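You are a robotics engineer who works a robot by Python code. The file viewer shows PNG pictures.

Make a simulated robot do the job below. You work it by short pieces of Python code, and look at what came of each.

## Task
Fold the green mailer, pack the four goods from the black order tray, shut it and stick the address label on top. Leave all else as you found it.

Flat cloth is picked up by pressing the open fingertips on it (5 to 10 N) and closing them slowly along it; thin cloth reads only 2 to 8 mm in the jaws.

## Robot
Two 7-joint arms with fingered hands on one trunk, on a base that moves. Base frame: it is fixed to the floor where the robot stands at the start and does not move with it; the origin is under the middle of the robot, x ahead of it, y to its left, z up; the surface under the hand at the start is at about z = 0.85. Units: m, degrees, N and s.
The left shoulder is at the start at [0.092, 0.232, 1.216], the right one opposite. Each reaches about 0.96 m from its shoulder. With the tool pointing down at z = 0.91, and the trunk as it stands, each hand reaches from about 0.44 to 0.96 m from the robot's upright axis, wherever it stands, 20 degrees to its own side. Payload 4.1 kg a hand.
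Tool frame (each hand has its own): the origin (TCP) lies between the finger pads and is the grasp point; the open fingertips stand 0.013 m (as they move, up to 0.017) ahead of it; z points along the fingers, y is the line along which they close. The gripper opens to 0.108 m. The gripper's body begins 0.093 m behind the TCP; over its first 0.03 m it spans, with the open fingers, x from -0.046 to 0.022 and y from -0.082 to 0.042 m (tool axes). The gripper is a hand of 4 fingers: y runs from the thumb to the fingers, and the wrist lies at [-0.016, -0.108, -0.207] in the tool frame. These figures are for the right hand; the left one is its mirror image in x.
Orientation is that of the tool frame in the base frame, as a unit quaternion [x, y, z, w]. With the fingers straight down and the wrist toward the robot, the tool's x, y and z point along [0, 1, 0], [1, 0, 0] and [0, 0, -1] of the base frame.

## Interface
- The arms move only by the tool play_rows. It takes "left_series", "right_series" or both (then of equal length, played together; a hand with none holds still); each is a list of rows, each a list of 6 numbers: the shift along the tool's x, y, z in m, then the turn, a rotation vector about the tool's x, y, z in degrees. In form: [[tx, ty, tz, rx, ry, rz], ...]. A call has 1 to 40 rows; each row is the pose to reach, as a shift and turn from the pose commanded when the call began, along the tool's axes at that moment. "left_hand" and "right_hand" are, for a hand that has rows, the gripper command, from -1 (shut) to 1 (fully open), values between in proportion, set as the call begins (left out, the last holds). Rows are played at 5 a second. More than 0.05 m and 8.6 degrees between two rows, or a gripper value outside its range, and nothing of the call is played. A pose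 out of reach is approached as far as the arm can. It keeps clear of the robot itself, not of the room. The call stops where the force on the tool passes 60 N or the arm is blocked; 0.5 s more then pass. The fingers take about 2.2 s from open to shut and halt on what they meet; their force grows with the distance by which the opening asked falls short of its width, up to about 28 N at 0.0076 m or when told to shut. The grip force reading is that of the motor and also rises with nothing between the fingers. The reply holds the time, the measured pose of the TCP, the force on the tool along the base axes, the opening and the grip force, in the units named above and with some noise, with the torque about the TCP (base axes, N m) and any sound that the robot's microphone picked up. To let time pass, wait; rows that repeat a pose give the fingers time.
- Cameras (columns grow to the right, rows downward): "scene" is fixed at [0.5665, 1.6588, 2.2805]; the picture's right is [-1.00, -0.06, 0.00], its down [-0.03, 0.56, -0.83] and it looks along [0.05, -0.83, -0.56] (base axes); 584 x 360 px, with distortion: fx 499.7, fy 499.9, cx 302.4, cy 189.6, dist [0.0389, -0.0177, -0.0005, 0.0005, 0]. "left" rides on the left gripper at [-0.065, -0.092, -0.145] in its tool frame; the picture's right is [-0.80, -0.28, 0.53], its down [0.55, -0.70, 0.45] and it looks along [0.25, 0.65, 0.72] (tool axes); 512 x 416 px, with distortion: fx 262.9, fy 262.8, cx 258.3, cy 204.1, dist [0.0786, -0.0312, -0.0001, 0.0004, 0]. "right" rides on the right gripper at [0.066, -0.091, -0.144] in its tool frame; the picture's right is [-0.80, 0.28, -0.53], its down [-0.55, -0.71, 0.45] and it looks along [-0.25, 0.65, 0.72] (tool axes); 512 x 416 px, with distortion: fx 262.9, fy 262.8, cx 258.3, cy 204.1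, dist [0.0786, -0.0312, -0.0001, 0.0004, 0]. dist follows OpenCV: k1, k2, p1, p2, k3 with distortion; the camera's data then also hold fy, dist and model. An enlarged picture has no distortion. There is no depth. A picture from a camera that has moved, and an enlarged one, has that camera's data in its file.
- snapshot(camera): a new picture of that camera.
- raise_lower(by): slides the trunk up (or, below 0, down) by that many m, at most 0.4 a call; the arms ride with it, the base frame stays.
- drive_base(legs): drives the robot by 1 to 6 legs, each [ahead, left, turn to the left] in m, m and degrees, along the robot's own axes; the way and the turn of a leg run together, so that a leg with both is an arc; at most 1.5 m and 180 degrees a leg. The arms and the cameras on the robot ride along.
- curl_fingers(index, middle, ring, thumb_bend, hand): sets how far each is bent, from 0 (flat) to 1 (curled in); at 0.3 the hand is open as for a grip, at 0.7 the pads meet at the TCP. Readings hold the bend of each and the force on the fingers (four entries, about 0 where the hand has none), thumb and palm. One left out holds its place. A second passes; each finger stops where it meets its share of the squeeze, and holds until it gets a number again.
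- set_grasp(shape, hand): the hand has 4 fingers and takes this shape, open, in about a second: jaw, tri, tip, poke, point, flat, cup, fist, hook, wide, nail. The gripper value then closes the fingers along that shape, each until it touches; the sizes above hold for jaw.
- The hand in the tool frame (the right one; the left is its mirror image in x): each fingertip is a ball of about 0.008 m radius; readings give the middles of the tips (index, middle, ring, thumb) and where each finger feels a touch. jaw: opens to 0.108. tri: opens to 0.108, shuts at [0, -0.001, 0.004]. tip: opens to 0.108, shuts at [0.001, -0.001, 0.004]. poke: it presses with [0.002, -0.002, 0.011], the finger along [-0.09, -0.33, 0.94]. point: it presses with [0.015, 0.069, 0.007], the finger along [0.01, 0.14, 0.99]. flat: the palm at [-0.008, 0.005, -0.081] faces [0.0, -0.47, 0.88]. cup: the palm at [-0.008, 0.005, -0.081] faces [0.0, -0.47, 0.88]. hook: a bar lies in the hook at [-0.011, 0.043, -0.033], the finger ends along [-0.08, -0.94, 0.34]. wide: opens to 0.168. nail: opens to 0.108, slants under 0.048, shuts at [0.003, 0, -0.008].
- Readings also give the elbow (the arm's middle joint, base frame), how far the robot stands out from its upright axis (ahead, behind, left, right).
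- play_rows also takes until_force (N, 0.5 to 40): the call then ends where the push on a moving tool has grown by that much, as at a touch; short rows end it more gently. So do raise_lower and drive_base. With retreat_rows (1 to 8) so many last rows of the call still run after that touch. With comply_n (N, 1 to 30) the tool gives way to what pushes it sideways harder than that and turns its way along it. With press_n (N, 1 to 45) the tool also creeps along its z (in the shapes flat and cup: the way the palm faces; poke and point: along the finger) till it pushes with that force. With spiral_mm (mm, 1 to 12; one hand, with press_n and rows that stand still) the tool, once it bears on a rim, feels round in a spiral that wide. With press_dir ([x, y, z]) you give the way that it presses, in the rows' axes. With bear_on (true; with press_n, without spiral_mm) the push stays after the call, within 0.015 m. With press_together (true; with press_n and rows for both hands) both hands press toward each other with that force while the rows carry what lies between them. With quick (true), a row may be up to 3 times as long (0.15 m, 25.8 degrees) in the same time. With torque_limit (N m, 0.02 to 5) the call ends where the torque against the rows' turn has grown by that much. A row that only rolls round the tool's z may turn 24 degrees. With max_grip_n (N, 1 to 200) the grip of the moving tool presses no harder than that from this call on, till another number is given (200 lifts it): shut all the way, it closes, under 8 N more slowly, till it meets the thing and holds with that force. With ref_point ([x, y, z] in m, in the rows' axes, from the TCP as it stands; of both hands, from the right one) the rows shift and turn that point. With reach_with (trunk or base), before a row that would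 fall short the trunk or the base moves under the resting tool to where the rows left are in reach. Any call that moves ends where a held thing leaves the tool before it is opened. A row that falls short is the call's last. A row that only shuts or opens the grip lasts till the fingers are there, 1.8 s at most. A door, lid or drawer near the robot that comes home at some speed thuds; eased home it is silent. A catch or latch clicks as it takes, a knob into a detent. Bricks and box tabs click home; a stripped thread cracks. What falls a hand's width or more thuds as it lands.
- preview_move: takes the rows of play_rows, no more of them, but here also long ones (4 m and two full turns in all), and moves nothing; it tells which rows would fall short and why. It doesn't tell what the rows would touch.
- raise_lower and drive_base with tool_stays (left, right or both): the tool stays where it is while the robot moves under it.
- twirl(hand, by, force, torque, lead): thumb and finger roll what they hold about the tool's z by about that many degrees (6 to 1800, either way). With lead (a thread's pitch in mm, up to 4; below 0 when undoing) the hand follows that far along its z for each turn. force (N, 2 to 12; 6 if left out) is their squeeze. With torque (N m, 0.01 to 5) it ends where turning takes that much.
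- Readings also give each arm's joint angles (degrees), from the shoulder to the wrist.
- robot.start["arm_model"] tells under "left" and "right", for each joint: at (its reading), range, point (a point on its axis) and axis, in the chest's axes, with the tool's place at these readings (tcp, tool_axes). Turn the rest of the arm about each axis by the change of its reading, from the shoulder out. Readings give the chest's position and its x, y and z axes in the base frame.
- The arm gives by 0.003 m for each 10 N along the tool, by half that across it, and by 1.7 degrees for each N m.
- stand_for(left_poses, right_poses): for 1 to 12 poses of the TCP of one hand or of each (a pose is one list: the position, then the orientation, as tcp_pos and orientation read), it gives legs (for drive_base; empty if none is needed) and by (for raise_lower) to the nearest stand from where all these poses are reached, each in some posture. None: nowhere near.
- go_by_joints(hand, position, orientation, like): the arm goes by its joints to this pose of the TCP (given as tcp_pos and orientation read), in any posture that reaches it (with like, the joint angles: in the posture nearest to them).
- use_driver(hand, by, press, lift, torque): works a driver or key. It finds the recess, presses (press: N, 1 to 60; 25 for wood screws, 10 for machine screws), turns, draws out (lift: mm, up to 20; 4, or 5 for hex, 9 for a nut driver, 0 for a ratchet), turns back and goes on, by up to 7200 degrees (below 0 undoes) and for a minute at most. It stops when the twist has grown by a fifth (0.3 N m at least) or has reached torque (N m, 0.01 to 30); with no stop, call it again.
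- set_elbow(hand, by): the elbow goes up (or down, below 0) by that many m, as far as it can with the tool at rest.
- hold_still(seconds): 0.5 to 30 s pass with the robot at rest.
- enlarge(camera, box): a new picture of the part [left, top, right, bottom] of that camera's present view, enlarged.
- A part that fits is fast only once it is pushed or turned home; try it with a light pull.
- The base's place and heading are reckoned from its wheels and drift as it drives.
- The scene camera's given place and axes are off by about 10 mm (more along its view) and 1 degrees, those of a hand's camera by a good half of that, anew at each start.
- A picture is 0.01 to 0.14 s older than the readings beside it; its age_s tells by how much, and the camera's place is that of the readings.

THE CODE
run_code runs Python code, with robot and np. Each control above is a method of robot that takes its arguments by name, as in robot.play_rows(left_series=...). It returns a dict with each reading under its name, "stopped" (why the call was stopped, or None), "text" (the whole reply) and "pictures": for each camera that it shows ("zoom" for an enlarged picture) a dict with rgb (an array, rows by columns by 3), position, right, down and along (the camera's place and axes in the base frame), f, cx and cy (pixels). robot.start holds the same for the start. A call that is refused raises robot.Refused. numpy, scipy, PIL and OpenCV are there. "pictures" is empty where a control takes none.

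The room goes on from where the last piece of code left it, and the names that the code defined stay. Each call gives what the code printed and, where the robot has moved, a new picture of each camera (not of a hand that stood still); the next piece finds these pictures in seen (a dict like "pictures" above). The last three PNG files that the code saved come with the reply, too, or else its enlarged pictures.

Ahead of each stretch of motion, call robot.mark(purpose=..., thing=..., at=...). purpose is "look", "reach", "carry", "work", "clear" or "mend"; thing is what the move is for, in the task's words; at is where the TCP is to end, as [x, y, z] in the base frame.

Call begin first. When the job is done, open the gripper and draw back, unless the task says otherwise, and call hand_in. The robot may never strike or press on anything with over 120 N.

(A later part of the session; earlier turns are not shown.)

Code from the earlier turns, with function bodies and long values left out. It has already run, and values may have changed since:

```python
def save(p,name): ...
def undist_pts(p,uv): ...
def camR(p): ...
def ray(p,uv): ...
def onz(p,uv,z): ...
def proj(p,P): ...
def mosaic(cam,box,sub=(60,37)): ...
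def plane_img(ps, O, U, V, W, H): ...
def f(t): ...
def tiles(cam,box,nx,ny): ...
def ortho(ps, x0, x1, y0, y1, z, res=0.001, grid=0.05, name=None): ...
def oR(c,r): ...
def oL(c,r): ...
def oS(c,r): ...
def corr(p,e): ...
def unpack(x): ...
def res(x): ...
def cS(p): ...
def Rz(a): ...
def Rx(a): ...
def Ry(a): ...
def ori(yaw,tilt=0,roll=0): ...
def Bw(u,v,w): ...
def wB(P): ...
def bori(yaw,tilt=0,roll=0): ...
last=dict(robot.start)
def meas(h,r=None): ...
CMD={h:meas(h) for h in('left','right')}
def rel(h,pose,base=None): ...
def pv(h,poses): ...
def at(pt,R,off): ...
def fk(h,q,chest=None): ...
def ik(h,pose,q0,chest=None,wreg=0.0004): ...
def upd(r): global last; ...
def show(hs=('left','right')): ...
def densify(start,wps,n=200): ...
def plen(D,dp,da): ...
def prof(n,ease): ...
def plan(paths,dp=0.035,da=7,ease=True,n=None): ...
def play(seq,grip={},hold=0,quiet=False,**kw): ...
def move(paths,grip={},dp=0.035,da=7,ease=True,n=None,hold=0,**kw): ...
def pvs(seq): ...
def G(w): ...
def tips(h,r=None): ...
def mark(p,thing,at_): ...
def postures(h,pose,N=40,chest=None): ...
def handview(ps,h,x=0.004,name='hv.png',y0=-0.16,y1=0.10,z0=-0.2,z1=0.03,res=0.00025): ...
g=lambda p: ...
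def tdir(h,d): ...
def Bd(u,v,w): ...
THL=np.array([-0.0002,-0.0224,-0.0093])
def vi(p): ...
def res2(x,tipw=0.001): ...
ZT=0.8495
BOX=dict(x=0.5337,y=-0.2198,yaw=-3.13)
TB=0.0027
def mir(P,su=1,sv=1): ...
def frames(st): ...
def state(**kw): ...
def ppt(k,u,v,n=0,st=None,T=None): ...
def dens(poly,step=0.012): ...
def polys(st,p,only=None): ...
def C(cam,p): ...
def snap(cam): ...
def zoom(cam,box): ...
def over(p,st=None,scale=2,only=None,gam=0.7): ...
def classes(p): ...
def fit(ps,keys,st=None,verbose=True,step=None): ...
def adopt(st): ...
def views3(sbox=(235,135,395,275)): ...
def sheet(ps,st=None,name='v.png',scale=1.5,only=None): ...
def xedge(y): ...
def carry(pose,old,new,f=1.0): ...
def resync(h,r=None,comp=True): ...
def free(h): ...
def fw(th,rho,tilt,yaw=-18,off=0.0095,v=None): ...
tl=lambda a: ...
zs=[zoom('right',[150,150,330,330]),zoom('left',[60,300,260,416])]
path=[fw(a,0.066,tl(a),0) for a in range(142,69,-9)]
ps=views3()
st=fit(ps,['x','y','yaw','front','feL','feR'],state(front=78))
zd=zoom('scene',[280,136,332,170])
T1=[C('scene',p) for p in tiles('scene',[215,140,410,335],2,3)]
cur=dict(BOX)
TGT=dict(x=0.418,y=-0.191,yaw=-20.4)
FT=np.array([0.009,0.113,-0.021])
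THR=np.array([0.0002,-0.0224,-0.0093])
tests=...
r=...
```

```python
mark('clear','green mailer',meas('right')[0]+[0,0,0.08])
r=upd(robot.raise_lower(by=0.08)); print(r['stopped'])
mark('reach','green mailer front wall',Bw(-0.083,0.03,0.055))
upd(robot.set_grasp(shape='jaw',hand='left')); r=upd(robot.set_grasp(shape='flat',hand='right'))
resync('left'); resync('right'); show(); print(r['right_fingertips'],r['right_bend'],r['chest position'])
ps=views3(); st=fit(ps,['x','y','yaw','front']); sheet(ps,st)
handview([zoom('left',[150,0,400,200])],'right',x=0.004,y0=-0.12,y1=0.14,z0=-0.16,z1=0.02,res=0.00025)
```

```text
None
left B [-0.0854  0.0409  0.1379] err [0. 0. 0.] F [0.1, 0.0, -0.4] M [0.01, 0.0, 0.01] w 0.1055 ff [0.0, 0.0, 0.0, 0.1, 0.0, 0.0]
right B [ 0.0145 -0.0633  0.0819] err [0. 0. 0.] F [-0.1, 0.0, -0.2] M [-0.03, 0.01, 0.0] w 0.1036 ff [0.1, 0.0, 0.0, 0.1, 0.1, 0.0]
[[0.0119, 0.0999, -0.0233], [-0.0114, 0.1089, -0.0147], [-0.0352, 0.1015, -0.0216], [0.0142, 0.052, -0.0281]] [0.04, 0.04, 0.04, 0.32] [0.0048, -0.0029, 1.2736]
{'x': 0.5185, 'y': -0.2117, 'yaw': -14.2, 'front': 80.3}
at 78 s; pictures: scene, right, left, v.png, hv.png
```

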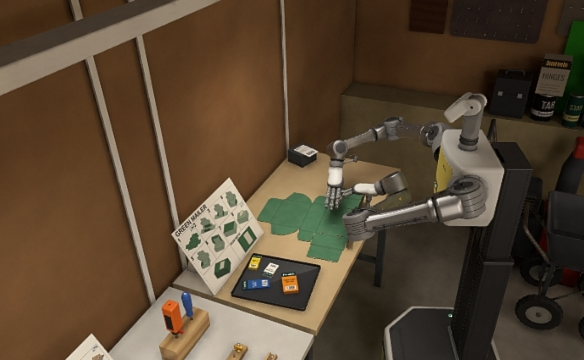

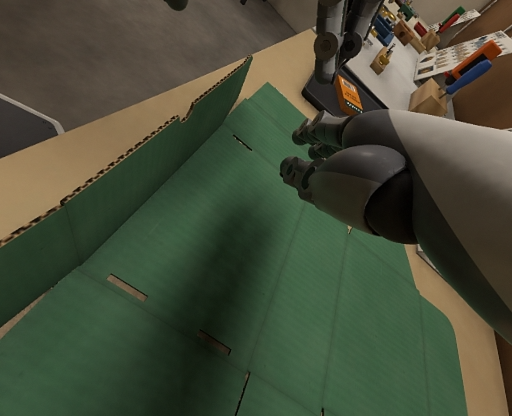

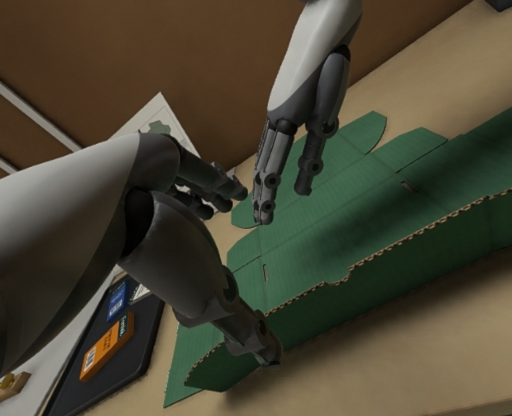

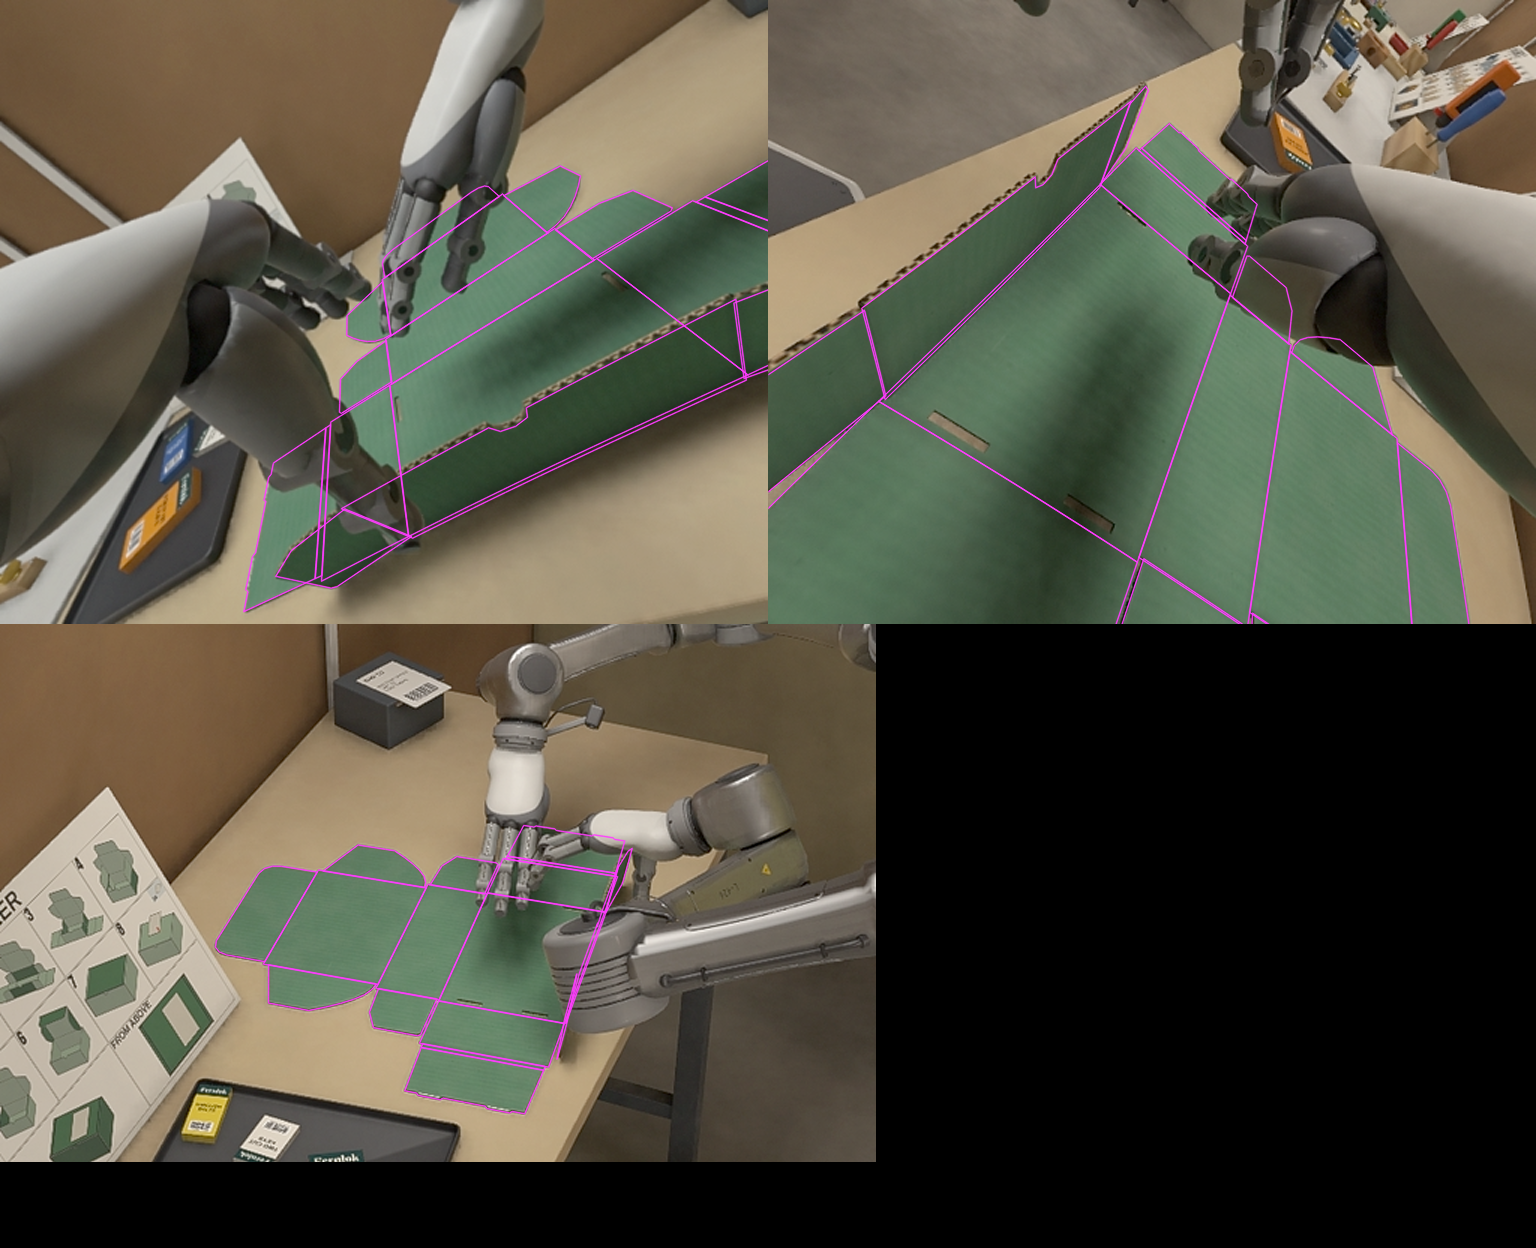

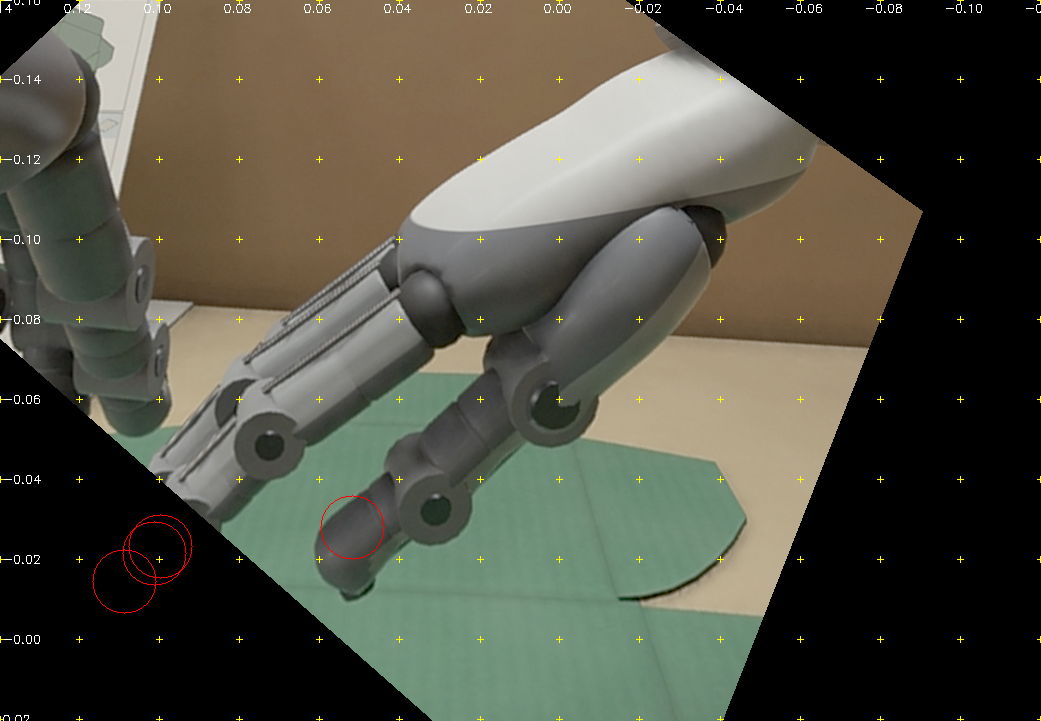

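```python
st['front']=81.0; adopt(st)
IXF=np.array([0.0119,0.0999,-0.0233])
Lp=(Bw(-0.0845,0.022,0.056),bori(0,9))
cur=dict(BOX); BOX.update(TGT)
Rhov=at(Bw(0.235,-0.225,0.04),bori(90,12),IXF)
BOX.update(cur)
paths={'left':[(Bw(-0.0845,0.024,0.10),bori(0,11)),Lp],'right':[(0.5*(CMD['right'][0]+Rhov[0])+[0,0,0.03],bori(85,6)),Rhov]}
print(pvs(plan(paths)))
mark('reach','green mailer front wall',Lp[0])
move(paths,grip={'left':G(0.035)})
r=play({'left':[CMD['left']]*5},grip={'left':-1},max_grip_n=14)
print(r['left_finger_force'],r['left_fingertips'],wB(tips('right')))
```

```text
['every row is in reach']
t 81.2 stopped: None
left B [-0.0844  0.022   0.0562] err [0.0665 0.0037 0.2   ] F [-0.1, 0.2, 0.2] M [-0.03, -0.01, 0.0] w 0.0348 ff [0.0, 0.0, 0.0, 0.1, 0.0, 0.0]
right B [ 0.112  -0.3461 -0.0053] err [ 3.3866  0.2987 -1.7388] F [0.2, 0.0, 0.7] M [0.01, 0.01, 0.0] w 0.1036 ff [0.0, 0.0, 0.0, 0.0, 0.1, 0.1]
["left joints allow a turn about the tool's z of: [160.0, -60.0]", "right joints allow a turn about the tool's z of: [70.0, -20.0]"]
t 83.9 stopped: None
left B [-0.0845  0.0219  0.0561] err [-0.0335 -0.0963  0.1   ] F [-0.6, -0.2, 0.0] M [0.04, 0.0, -0.06] w 0.0 ff [6.6, 3.2, 2.9, 0.0, 12.4, 0.0]
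["left joints allow a turn about the tool's z of: [160.0, -60.0]"]
13.7 [[-0.0092, 0.004, 0.0044], [0.01, 0.0047, 0.004], [0.0278, 0.0037, 0.0008], [-0.0008, -0.0099, 0.0025]] [[ 0.1087 -0.2491  0.0426]
 [ 0.1346 -0.2404  0.0387]
 [ 0.1575 -0.2535  0.0414]
 [ 0.1022 -0.2987  0.0353]]
at 84 s; pictures: scene, right, left
```

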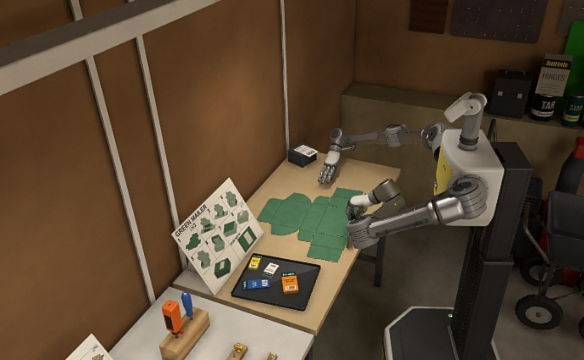

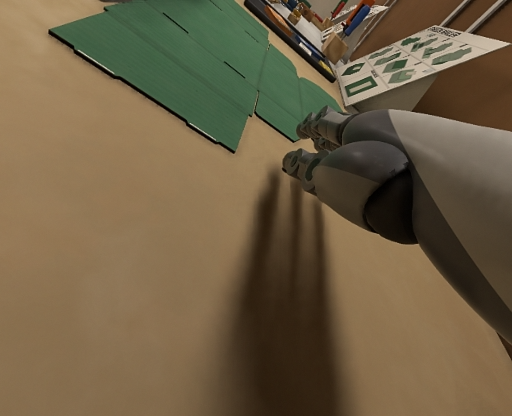

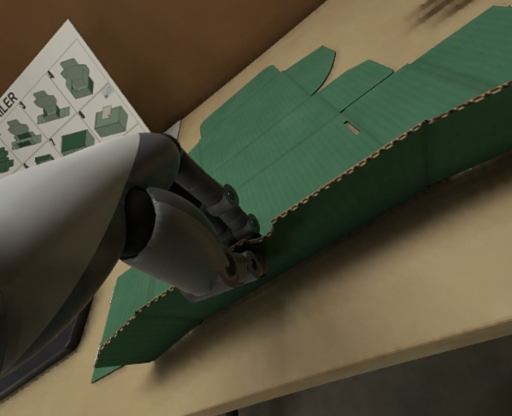

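```python
old=dict(BOX)
def Tb(bx,pitch=0,piv=0.37):
    T=np.eye(4); T[:3,:3]=Rz(bx['yaw']); T[:3,3]=[bx['x'],bx['y'],ZT]
    Pm=np.eye(4); Pm[:3,:3]=Ry(pitch); Pm[:3,3]=np.array([piv,0,0])-Ry(pitch)@np.array([piv,0,0])
    return T@Pm
def toT(p): T=np.eye(4); T[:3,:3]=p[1]; T[:3,3]=p[0]; return T
def frT(T): return (T[:3,3].copy(),T[:3,:3].copy())
GR=np.linalg.inv(Tb(old))@toT(CMD['left'])
def mixb(a,b_,f): return {k:a[k]+(b_[k]-a[k])*f for k in a}
path=[frT(Tb(mixb(old,TGT,f),pt)@GR) for f,pt in ((0.08,2.5),(0.25,6),(0.5,10),(0.75,13.3),(1,15.5))]
print(pvs(plan({'left':path})))
mark('carry','green mailer',path[-1][0])
move({'left':path},dp=0.018,da=3)
BOX.update(TGT)
T=Tb(TGT,15.5); c=T[:3,3]
ps=views3(); st=fit(ps,['x','y','yaw','dz','pitch','back','lid'],state(x=c[0],y=c[1],dz=c[2]-ZT-0.003,pitch=16,back=2,lid=2)); sheet(ps,st)
```

```text
['every row is in reach']
t 86.4 stopped: None
left B [-0.153   0.0231  0.1774] err [-0.0882  0.2038  1.9769] F [-1.2, 0.3, 0.0] M [-0.01, -0.04, -0.01] w 0.0 ff [7.9, 2.7, 0.8, 0.0, 11.6, 0.1]
["left joints allow a turn about the tool's z of: [270.0, -60.0]"]
{'x': 0.4371, 'y': -0.1891, 'yaw': -16.6, 'dz': 0.0895, 'pitch': 13.3, 'back': -1.3, 'lid': -1.0}
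at 86 s; pictures: scene, left, v.png
```

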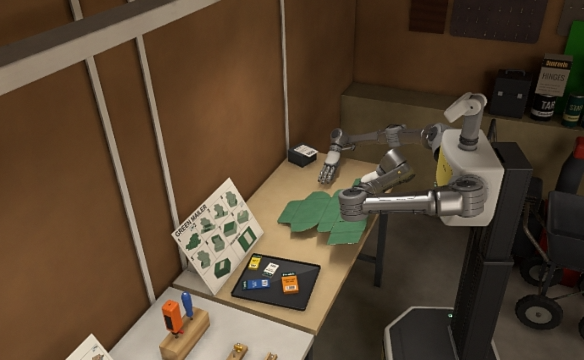

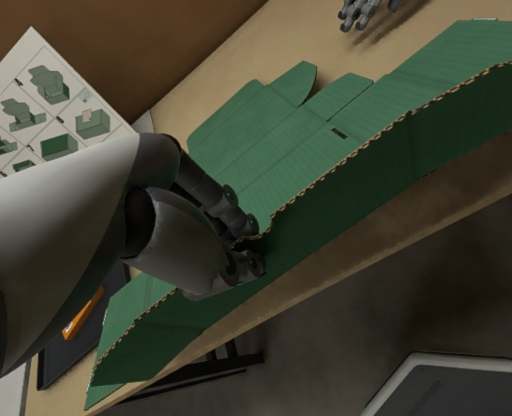

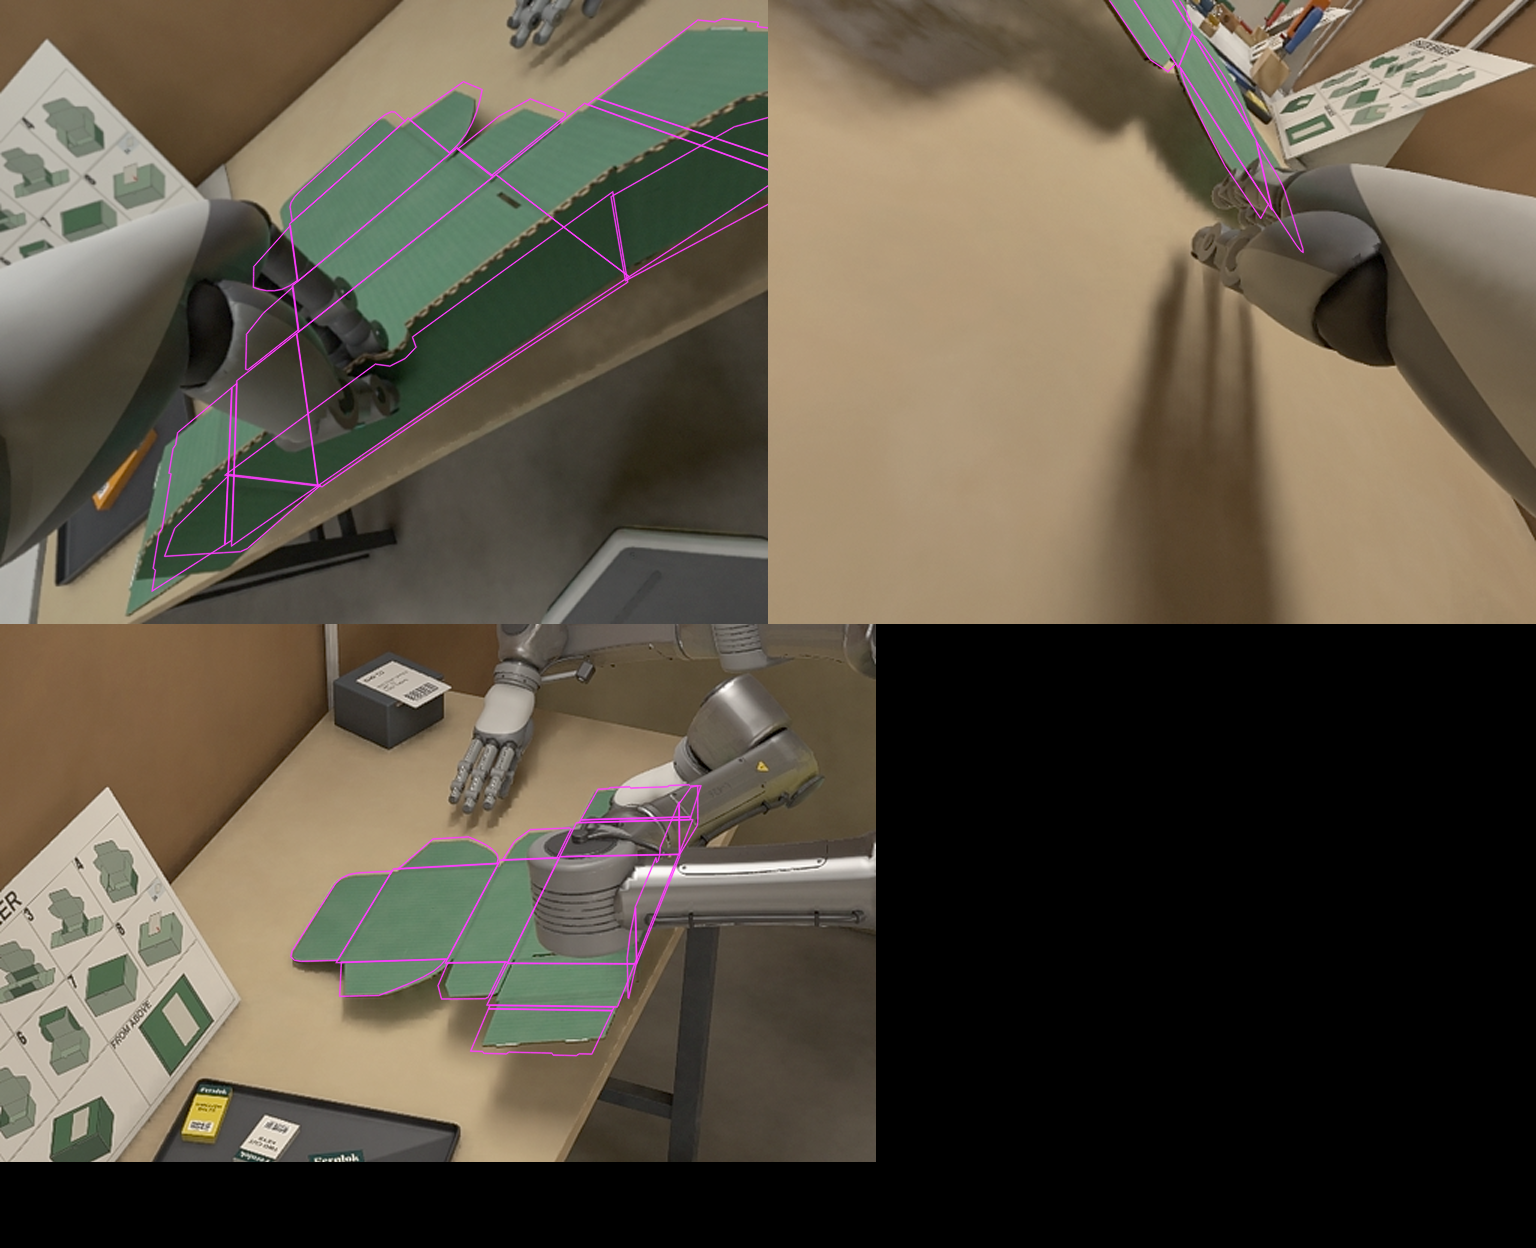

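```python
def fit2(ps,keys,st,n=4):
    for i in range(n): st=fit(ps,keys,st,verbose=(i==n-1),step=1.0 if i<n-1 else 0.4)
    return st
st=fit2(ps,['x','y','yaw','dz','pitch','roll','back','lid','front'],state(x=c[0],y=c[1],yaw=-18,dz=c[2]-ZT,pitch=15.5,back=1,lid=1,roll=0)); sheet(ps,st)
for uv in ((0.2167,-0.1717),(0.2669,-0.1716)): print(wB(ppt('duR',*uv,-TB/2,st)))
print(wB(ppt('tuck',0.37,0.07,-TB/2,st)),wB(ppt('tuck',0.37,-0.07,-TB/2,st)))
```

```text
{'x': 0.4337, 'y': -0.1871, 'yaw': -14.2, 'dz': 0.0982, 'pitch': 16.8, 'roll': 2.1, 'back': 1.3, 'lid': 1.2, 'front': 72.5}
[ 0.2373 -0.1392  0.0341]
[ 0.2856 -0.1339  0.0216]
[0.3613 0.117  0.0045] [ 0.375  -0.0222 -0.0003]
at 86 s; pictures: v.png
```

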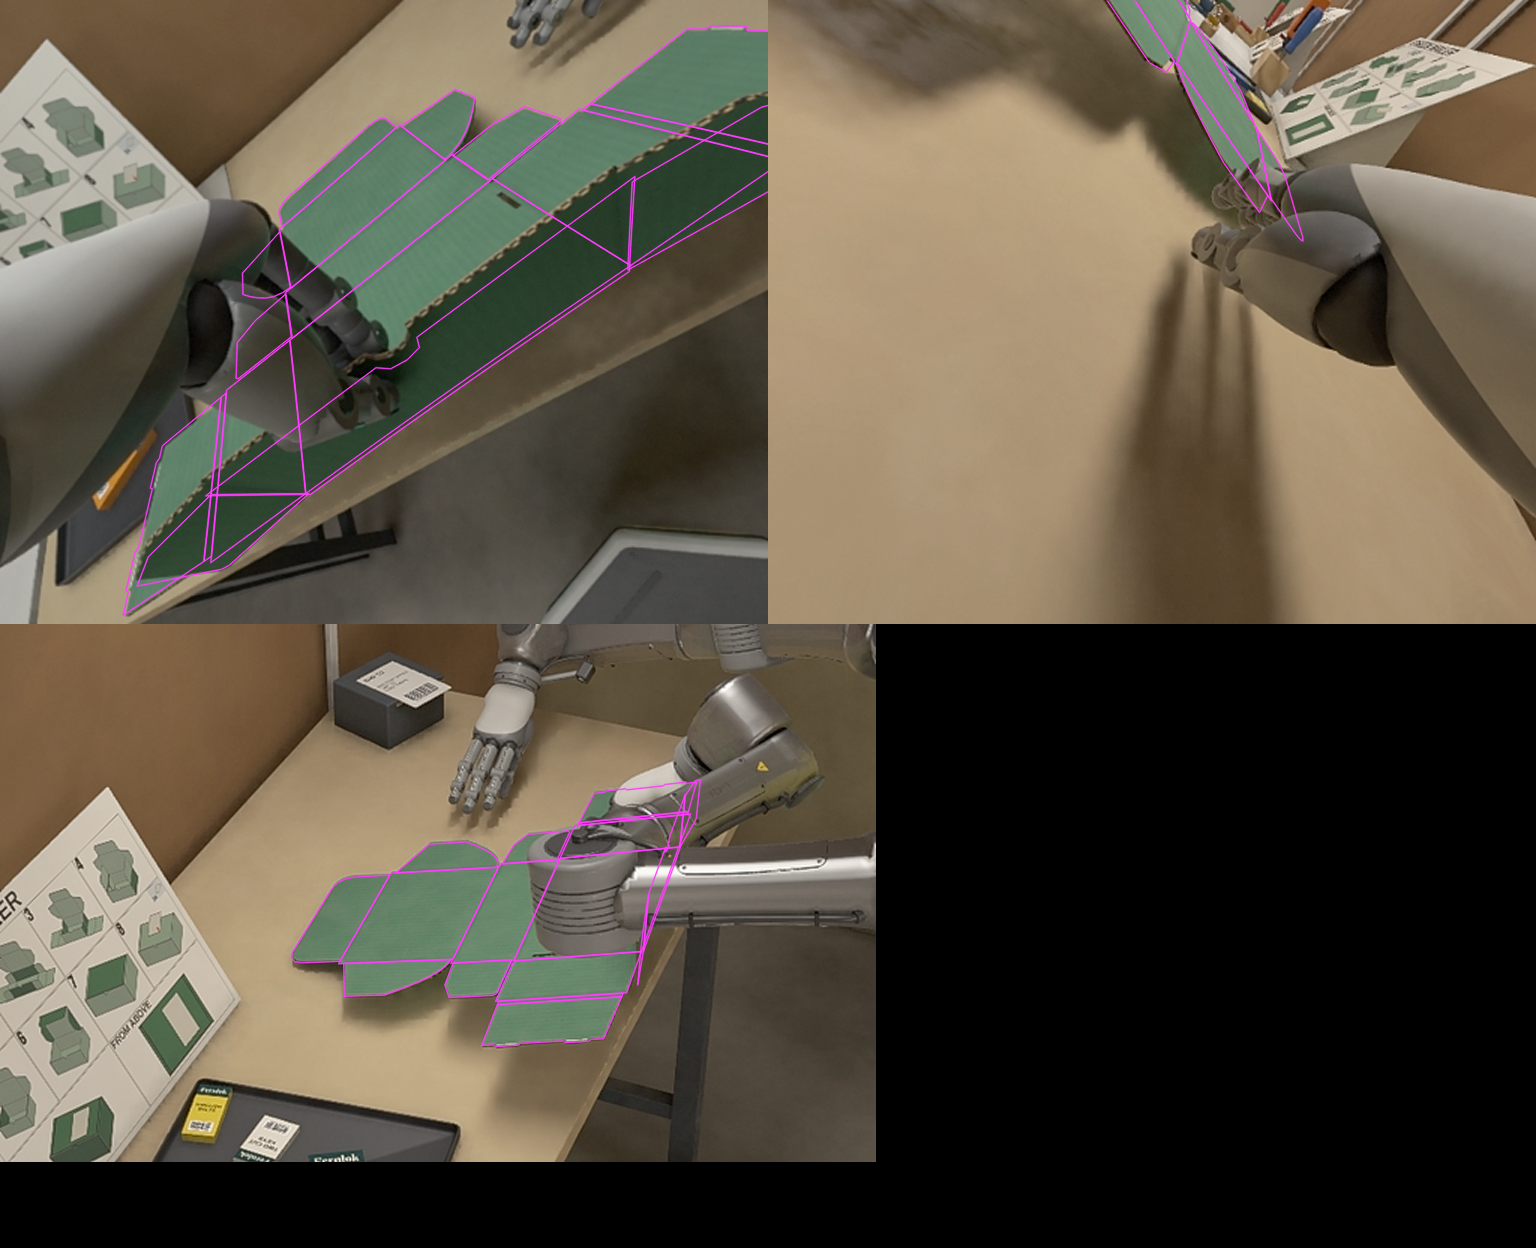

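```python
BOX.update(x=0.4207,y=-0.184,yaw=-14.2)
p0=Tb(BOX,15.8); GR=np.linalg.inv(p0)@toT((CMD['left'][0],Rz(6.2)@CMD['left'][1]))
Lup=frT(Tb(BOX,22.5)@GR)
Rpre=at(Bw(0.232,-0.205,0.019),bori(90,13),IXF)
paths={'left':[Lup],'right':[Rpre]}
print(pvs(plan(paths)))
mark('reach','green mailer lid',at(Bw(0.232,-0.149,0.019),bori(90,13),IXF)[0])
move(paths,dp=0.018,da=3)
T=Tb(BOX,22.5); c=T[:3,3]
ps=views3(); st=fit2(ps,['x','y','yaw','dz','pitch','roll','back','lid'],state(x=c[0],y=c[1],dz=c[2]-ZT-0.003,pitch=23,back=1,lid=1,roll=1,front=80),3); sheet(ps,st)
for uv in ((0.2167,-0.1717),(0.2669,-0.1716)): print(wB(ppt('duR',*uv,-TB/2,st)))
print(wB(tips('right')))
```

```text
['every row is in reach']
t 89.0 stopped: None
left B [-0.0284  0.0194  0.2238] err [-0.7184 -0.5698  0.4309] F [-0.9, 0.4, 0.0] M [-0.02, -0.04, 0.0] w 0.0 ff [7.1, 3.2, 1.6, 0.1, 11.8, 0.0]
right B [ 0.2456 -0.2959 -0.0246] err [1.9327 0.7509 1.5754] F [0.2, 0.4, 0.0] M [0.02, 0.04, 0.01] w 0.1036 ff [0.0, 0.0, 0.1, 0.0, 0.0, 0.0]
["left joints allow a turn about the tool's z of: [260.0, -80.0]", "right joints allow a turn about the tool's z of: [80.0, 0.0]"]
{'x': 0.4496, 'y': -0.1925, 'yaw': -11.1, 'dz': 0.1366, 'pitch': 23.7, 'roll': 1.3, 'back': 1.0, 'lid': 1.6}
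[ 0.2371 -0.162   0.0502]
[ 0.2839 -0.1594  0.0322]
[[ 0.2319 -0.2006  0.0248]
 [ 0.2566 -0.189   0.0211]
 [ 0.2808 -0.1996  0.0236]
 [ 0.2307 -0.2505  0.0168]]
at 89 s; pictures: scene, right, left, v.png
```

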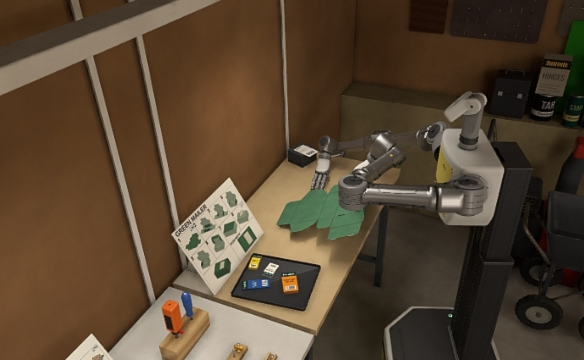

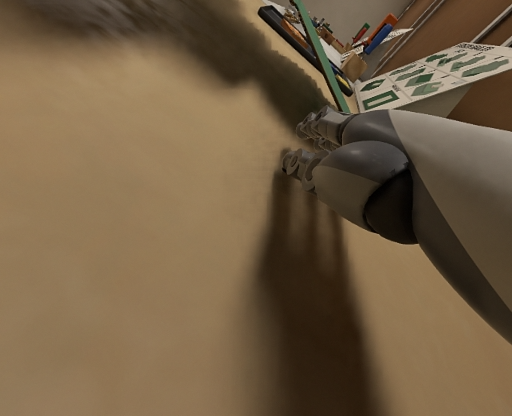

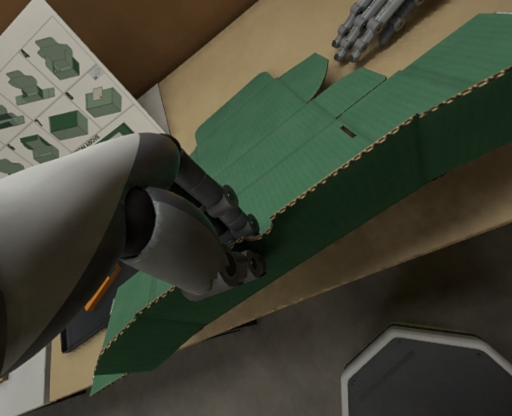

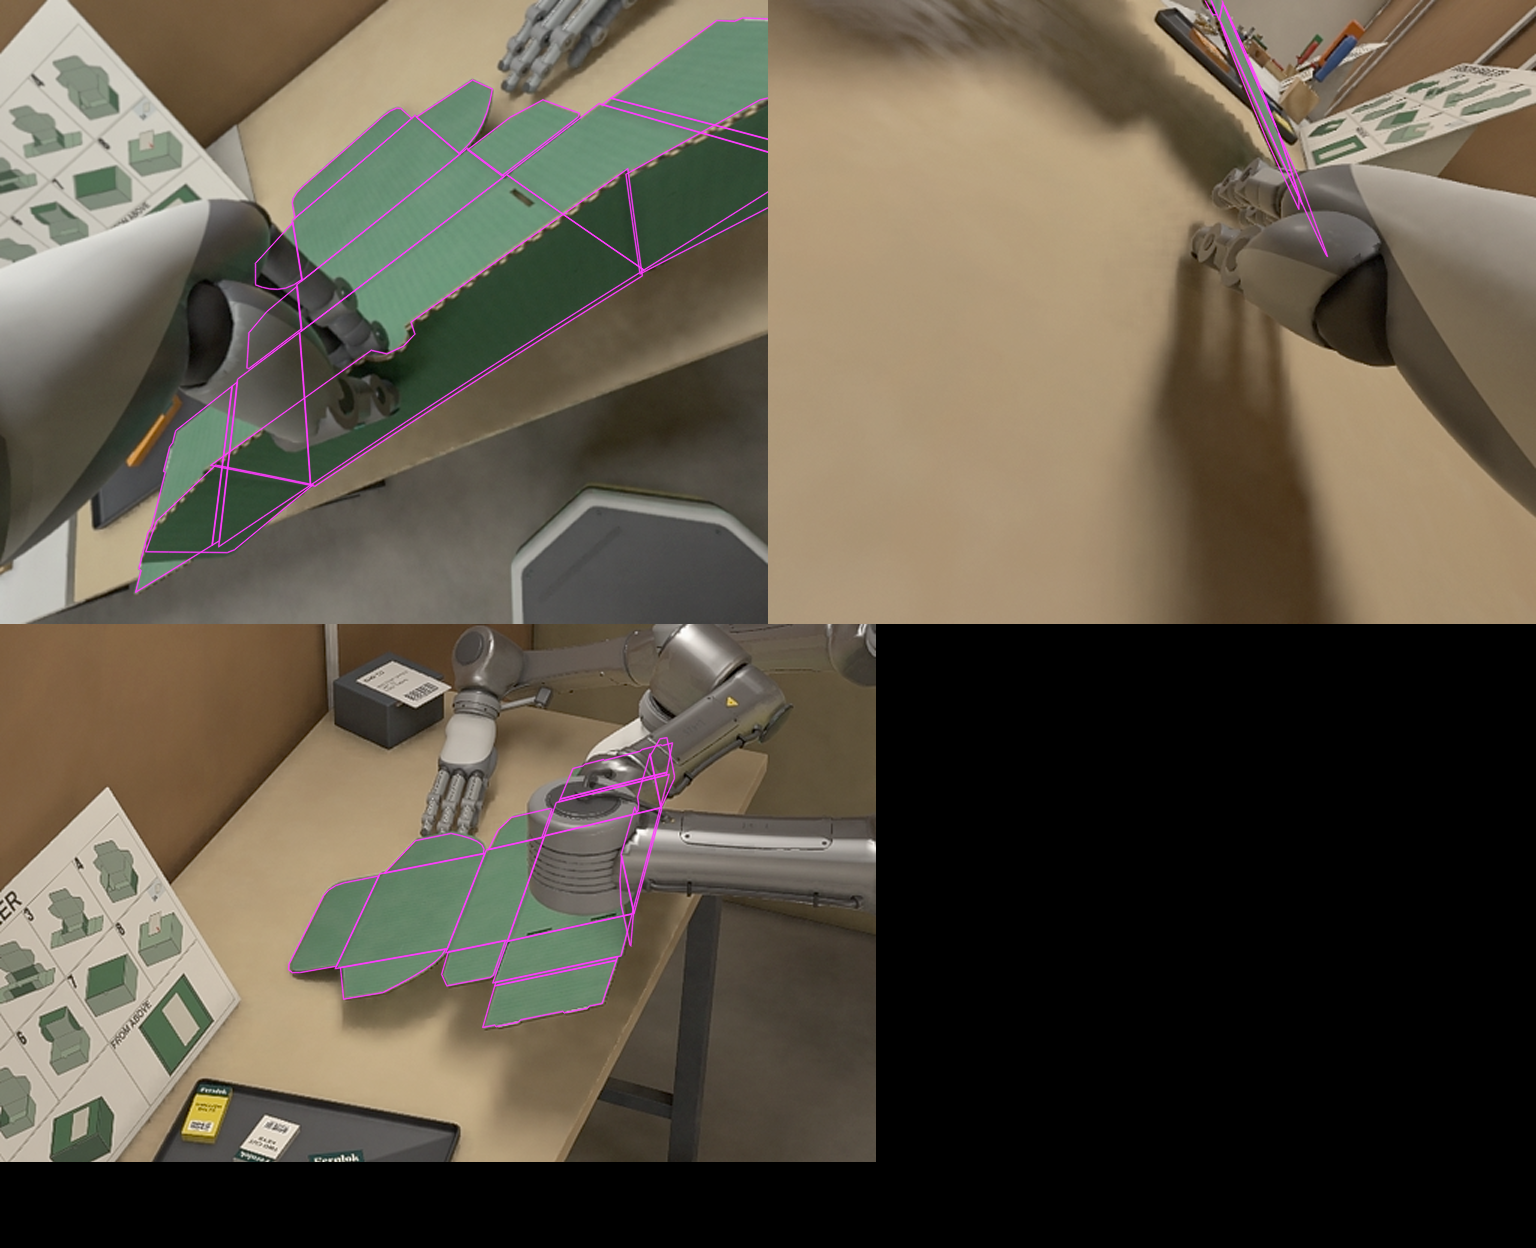

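```python
free('right'); free('left')
BOX.update(TGT)
Lr=(CMD['left'][0],Rz(-12)@CMD['left'][1])
Rpre=at(Bw(0.230,-0.19,0.0175),bori(90,13),IXF)
paths={'left':[Lr],'right':[Rpre]}
print(pvs(plan(paths)))
mark('carry','green mailer',Lr[0])
move(paths,dp=0.018,da=2.5)
s0=dict(st); s0['yaw']=-18; s0['y']-=0.003
ps=views3(); st=fit2(ps,['x','y','yaw','dz','pitch','roll','back','lid'],s0,3); sheet(ps,st)
for uv in ((0.2167,-0.1717),(0.2669,-0.1716)): print(wB(ppt('duR',*uv,-TB/2,st)))
print(wB(tips('right')))
```

```text
['every row is in reach']
t 91.7 stopped: None
left B [-0.0304  0.0241  0.2239] err [-0.7184 -0.1698  0.5309] F [0.1, 1.3, 0.2] M [0.02, -0.02, 0.06] w 0.0 ff [7.7, 2.7, 0.8, 0.0, 10.9, 0.1]
right B [ 0.2433 -0.2829 -0.0269] err [ 1.003  -1.2749  0.7754] F [0.4, -0.6, 0.3] M [0.03, 0.0, 0.03] w 0.1036 ff [0.0, 0.1, 0.0, 0.0, 0.0, 0.0]
["left joints allow a turn about the tool's z of: [250.0, -90.0]", "right joints allow a turn about the tool's z of: [70.0, -40.0]"]
{'x': 0.4432, 'y': -0.1961, 'yaw': -19.9, 'dz': 0.1386, 'pitch': 24.9, 'roll': 2.8, 'back': 3.4, 'lid': 1.0}
[ 0.2232 -0.1663  0.0489]
[ 0.2703 -0.166   0.0314]
[[ 0.2295 -0.1875  0.0223]
 [ 0.2543 -0.1759  0.0186]
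 [ 0.2784 -0.1866  0.0211]
 [ 0.2284 -0.2374  0.0144]]
at 92 s; pictures: scene, right, left, v.png
```

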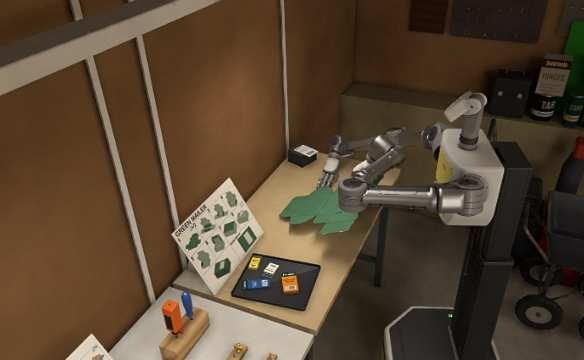

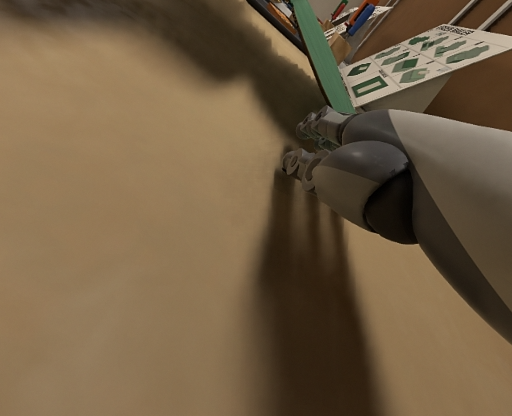

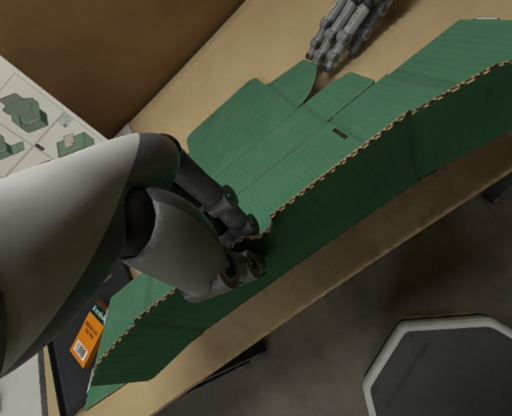

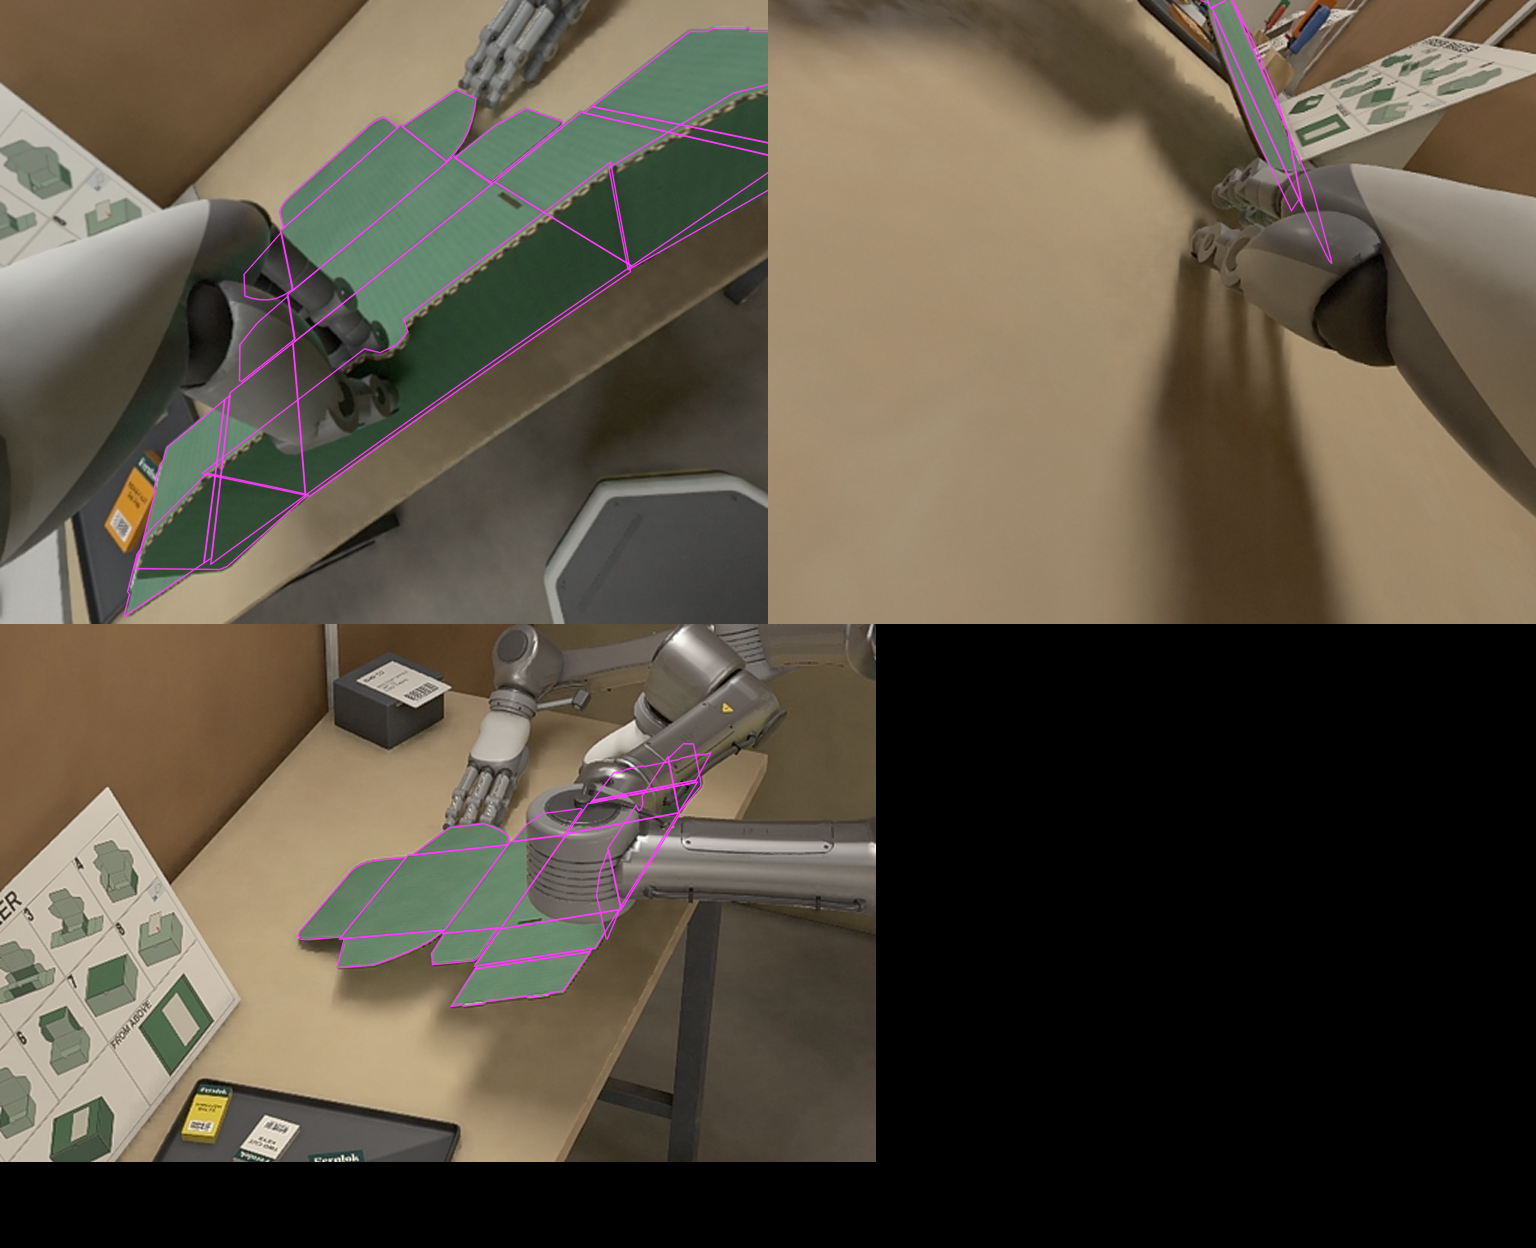

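```python
IXF=np.array(last['right_fingertips'][0]); print(last['right_fingertips'])
Rr=lambda tilt,roll: Rz(BOX['yaw'])@Ry(roll)@ori(90,tilt)
Rin=at(Bw(0.2255,-0.143,0.0205),Rr(13,6),IXF)
print(wB(np.array(last['right_fingertips'])@Rin[1].T+Rin[0]))
mark('reach','green mailer lid',Rin[0])
move({'right':[Rin]},dp=0.014,da=4)
Tn=frames(dict(st,roll=0))['floor']; Tn[2,3]-=TB/2
GR=np.linalg.inv(Tn)@toT(CMD['left'])
fin=dict(x=Bw(0.002,0.004,0)[0],y=Bw(0.002,0.004,0)[1],yaw=-19.9)
def Tpiv(pitch,wf):
    T=Tb(fin,0); Pm=np.eye(4); Pm[:3,:3]=Ry(pitch); Pm[:3,3]=np.array([0.245,0,wf])-Ry(pitch)@np.array([0.245,0,0]); return T@Pm
Lpath=[frT(Tpiv(pt,wf)@GR) for pt,wf in ((17,0.042),(10,0.043),(3,0.044),(-3,0.045),(-8.0,0.046))]
print(wB(CMD['left'][0]),[wB(p[0]) for p in Lpath], wB((Tpiv(-8,0.046)@[-0.056,0,0,1])[:3]))
Rup=at(Bw(0.2255,-0.142,0.029),Rr(24,0),IXF)
paths={'left':Lpath,'right':[Rup]}
print(pvs(plan(paths)))
print(wB(np.array(last['right_fingertips'])@Rup[1].T+Rup[0]))
ps=views3(); sheet(ps,st)
```

```text
[[0.0135, 0.104, -0.0268], [-0.0113, 0.1144, -0.0207], [-0.0354, 0.1045, -0.0256], [0.0148, 0.0536, -0.0301]]
[[ 0.2255 -0.143   0.0205]
 [ 0.2498 -0.1315  0.0143]
 [ 0.274  -0.1422  0.0143]
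 [ 0.2234 -0.1929  0.0126]]
t 93.2 stopped: None
right B [ 0.2347 -0.2369 -0.0286] err [1.3761 1.0388 1.548 ] F [-1.0, -0.4, -1.2] M [0.01, 0.02, -0.04] w 0.1036 ff [0.0, 0.3, 0.0, 0.0, 0.1, 0.1]
["right joints allow a turn about the tool's z of: [70.0, -30.0]"]
[-0.0298  0.0245  0.2234] [array([-0.0536,  0.0246,  0.1901]), array([-0.0694,  0.0244,  0.1534]), array([-0.0805,  0.0243,  0.115 ]), array([-0.0861,  0.0243,  0.0814]), array([-0.088 ,  0.0243,  0.0533])] [-0.0511  0.0035  0.0041]
['every row is in reach']
[[ 0.2255 -0.142   0.029 ]
 [ 0.2505 -0.1303  0.0284]
 [ 0.2741 -0.1401  0.0279]
 [ 0.2242 -0.1894  0.0115]]
at 93 s; pictures: scene, right, v.png
```

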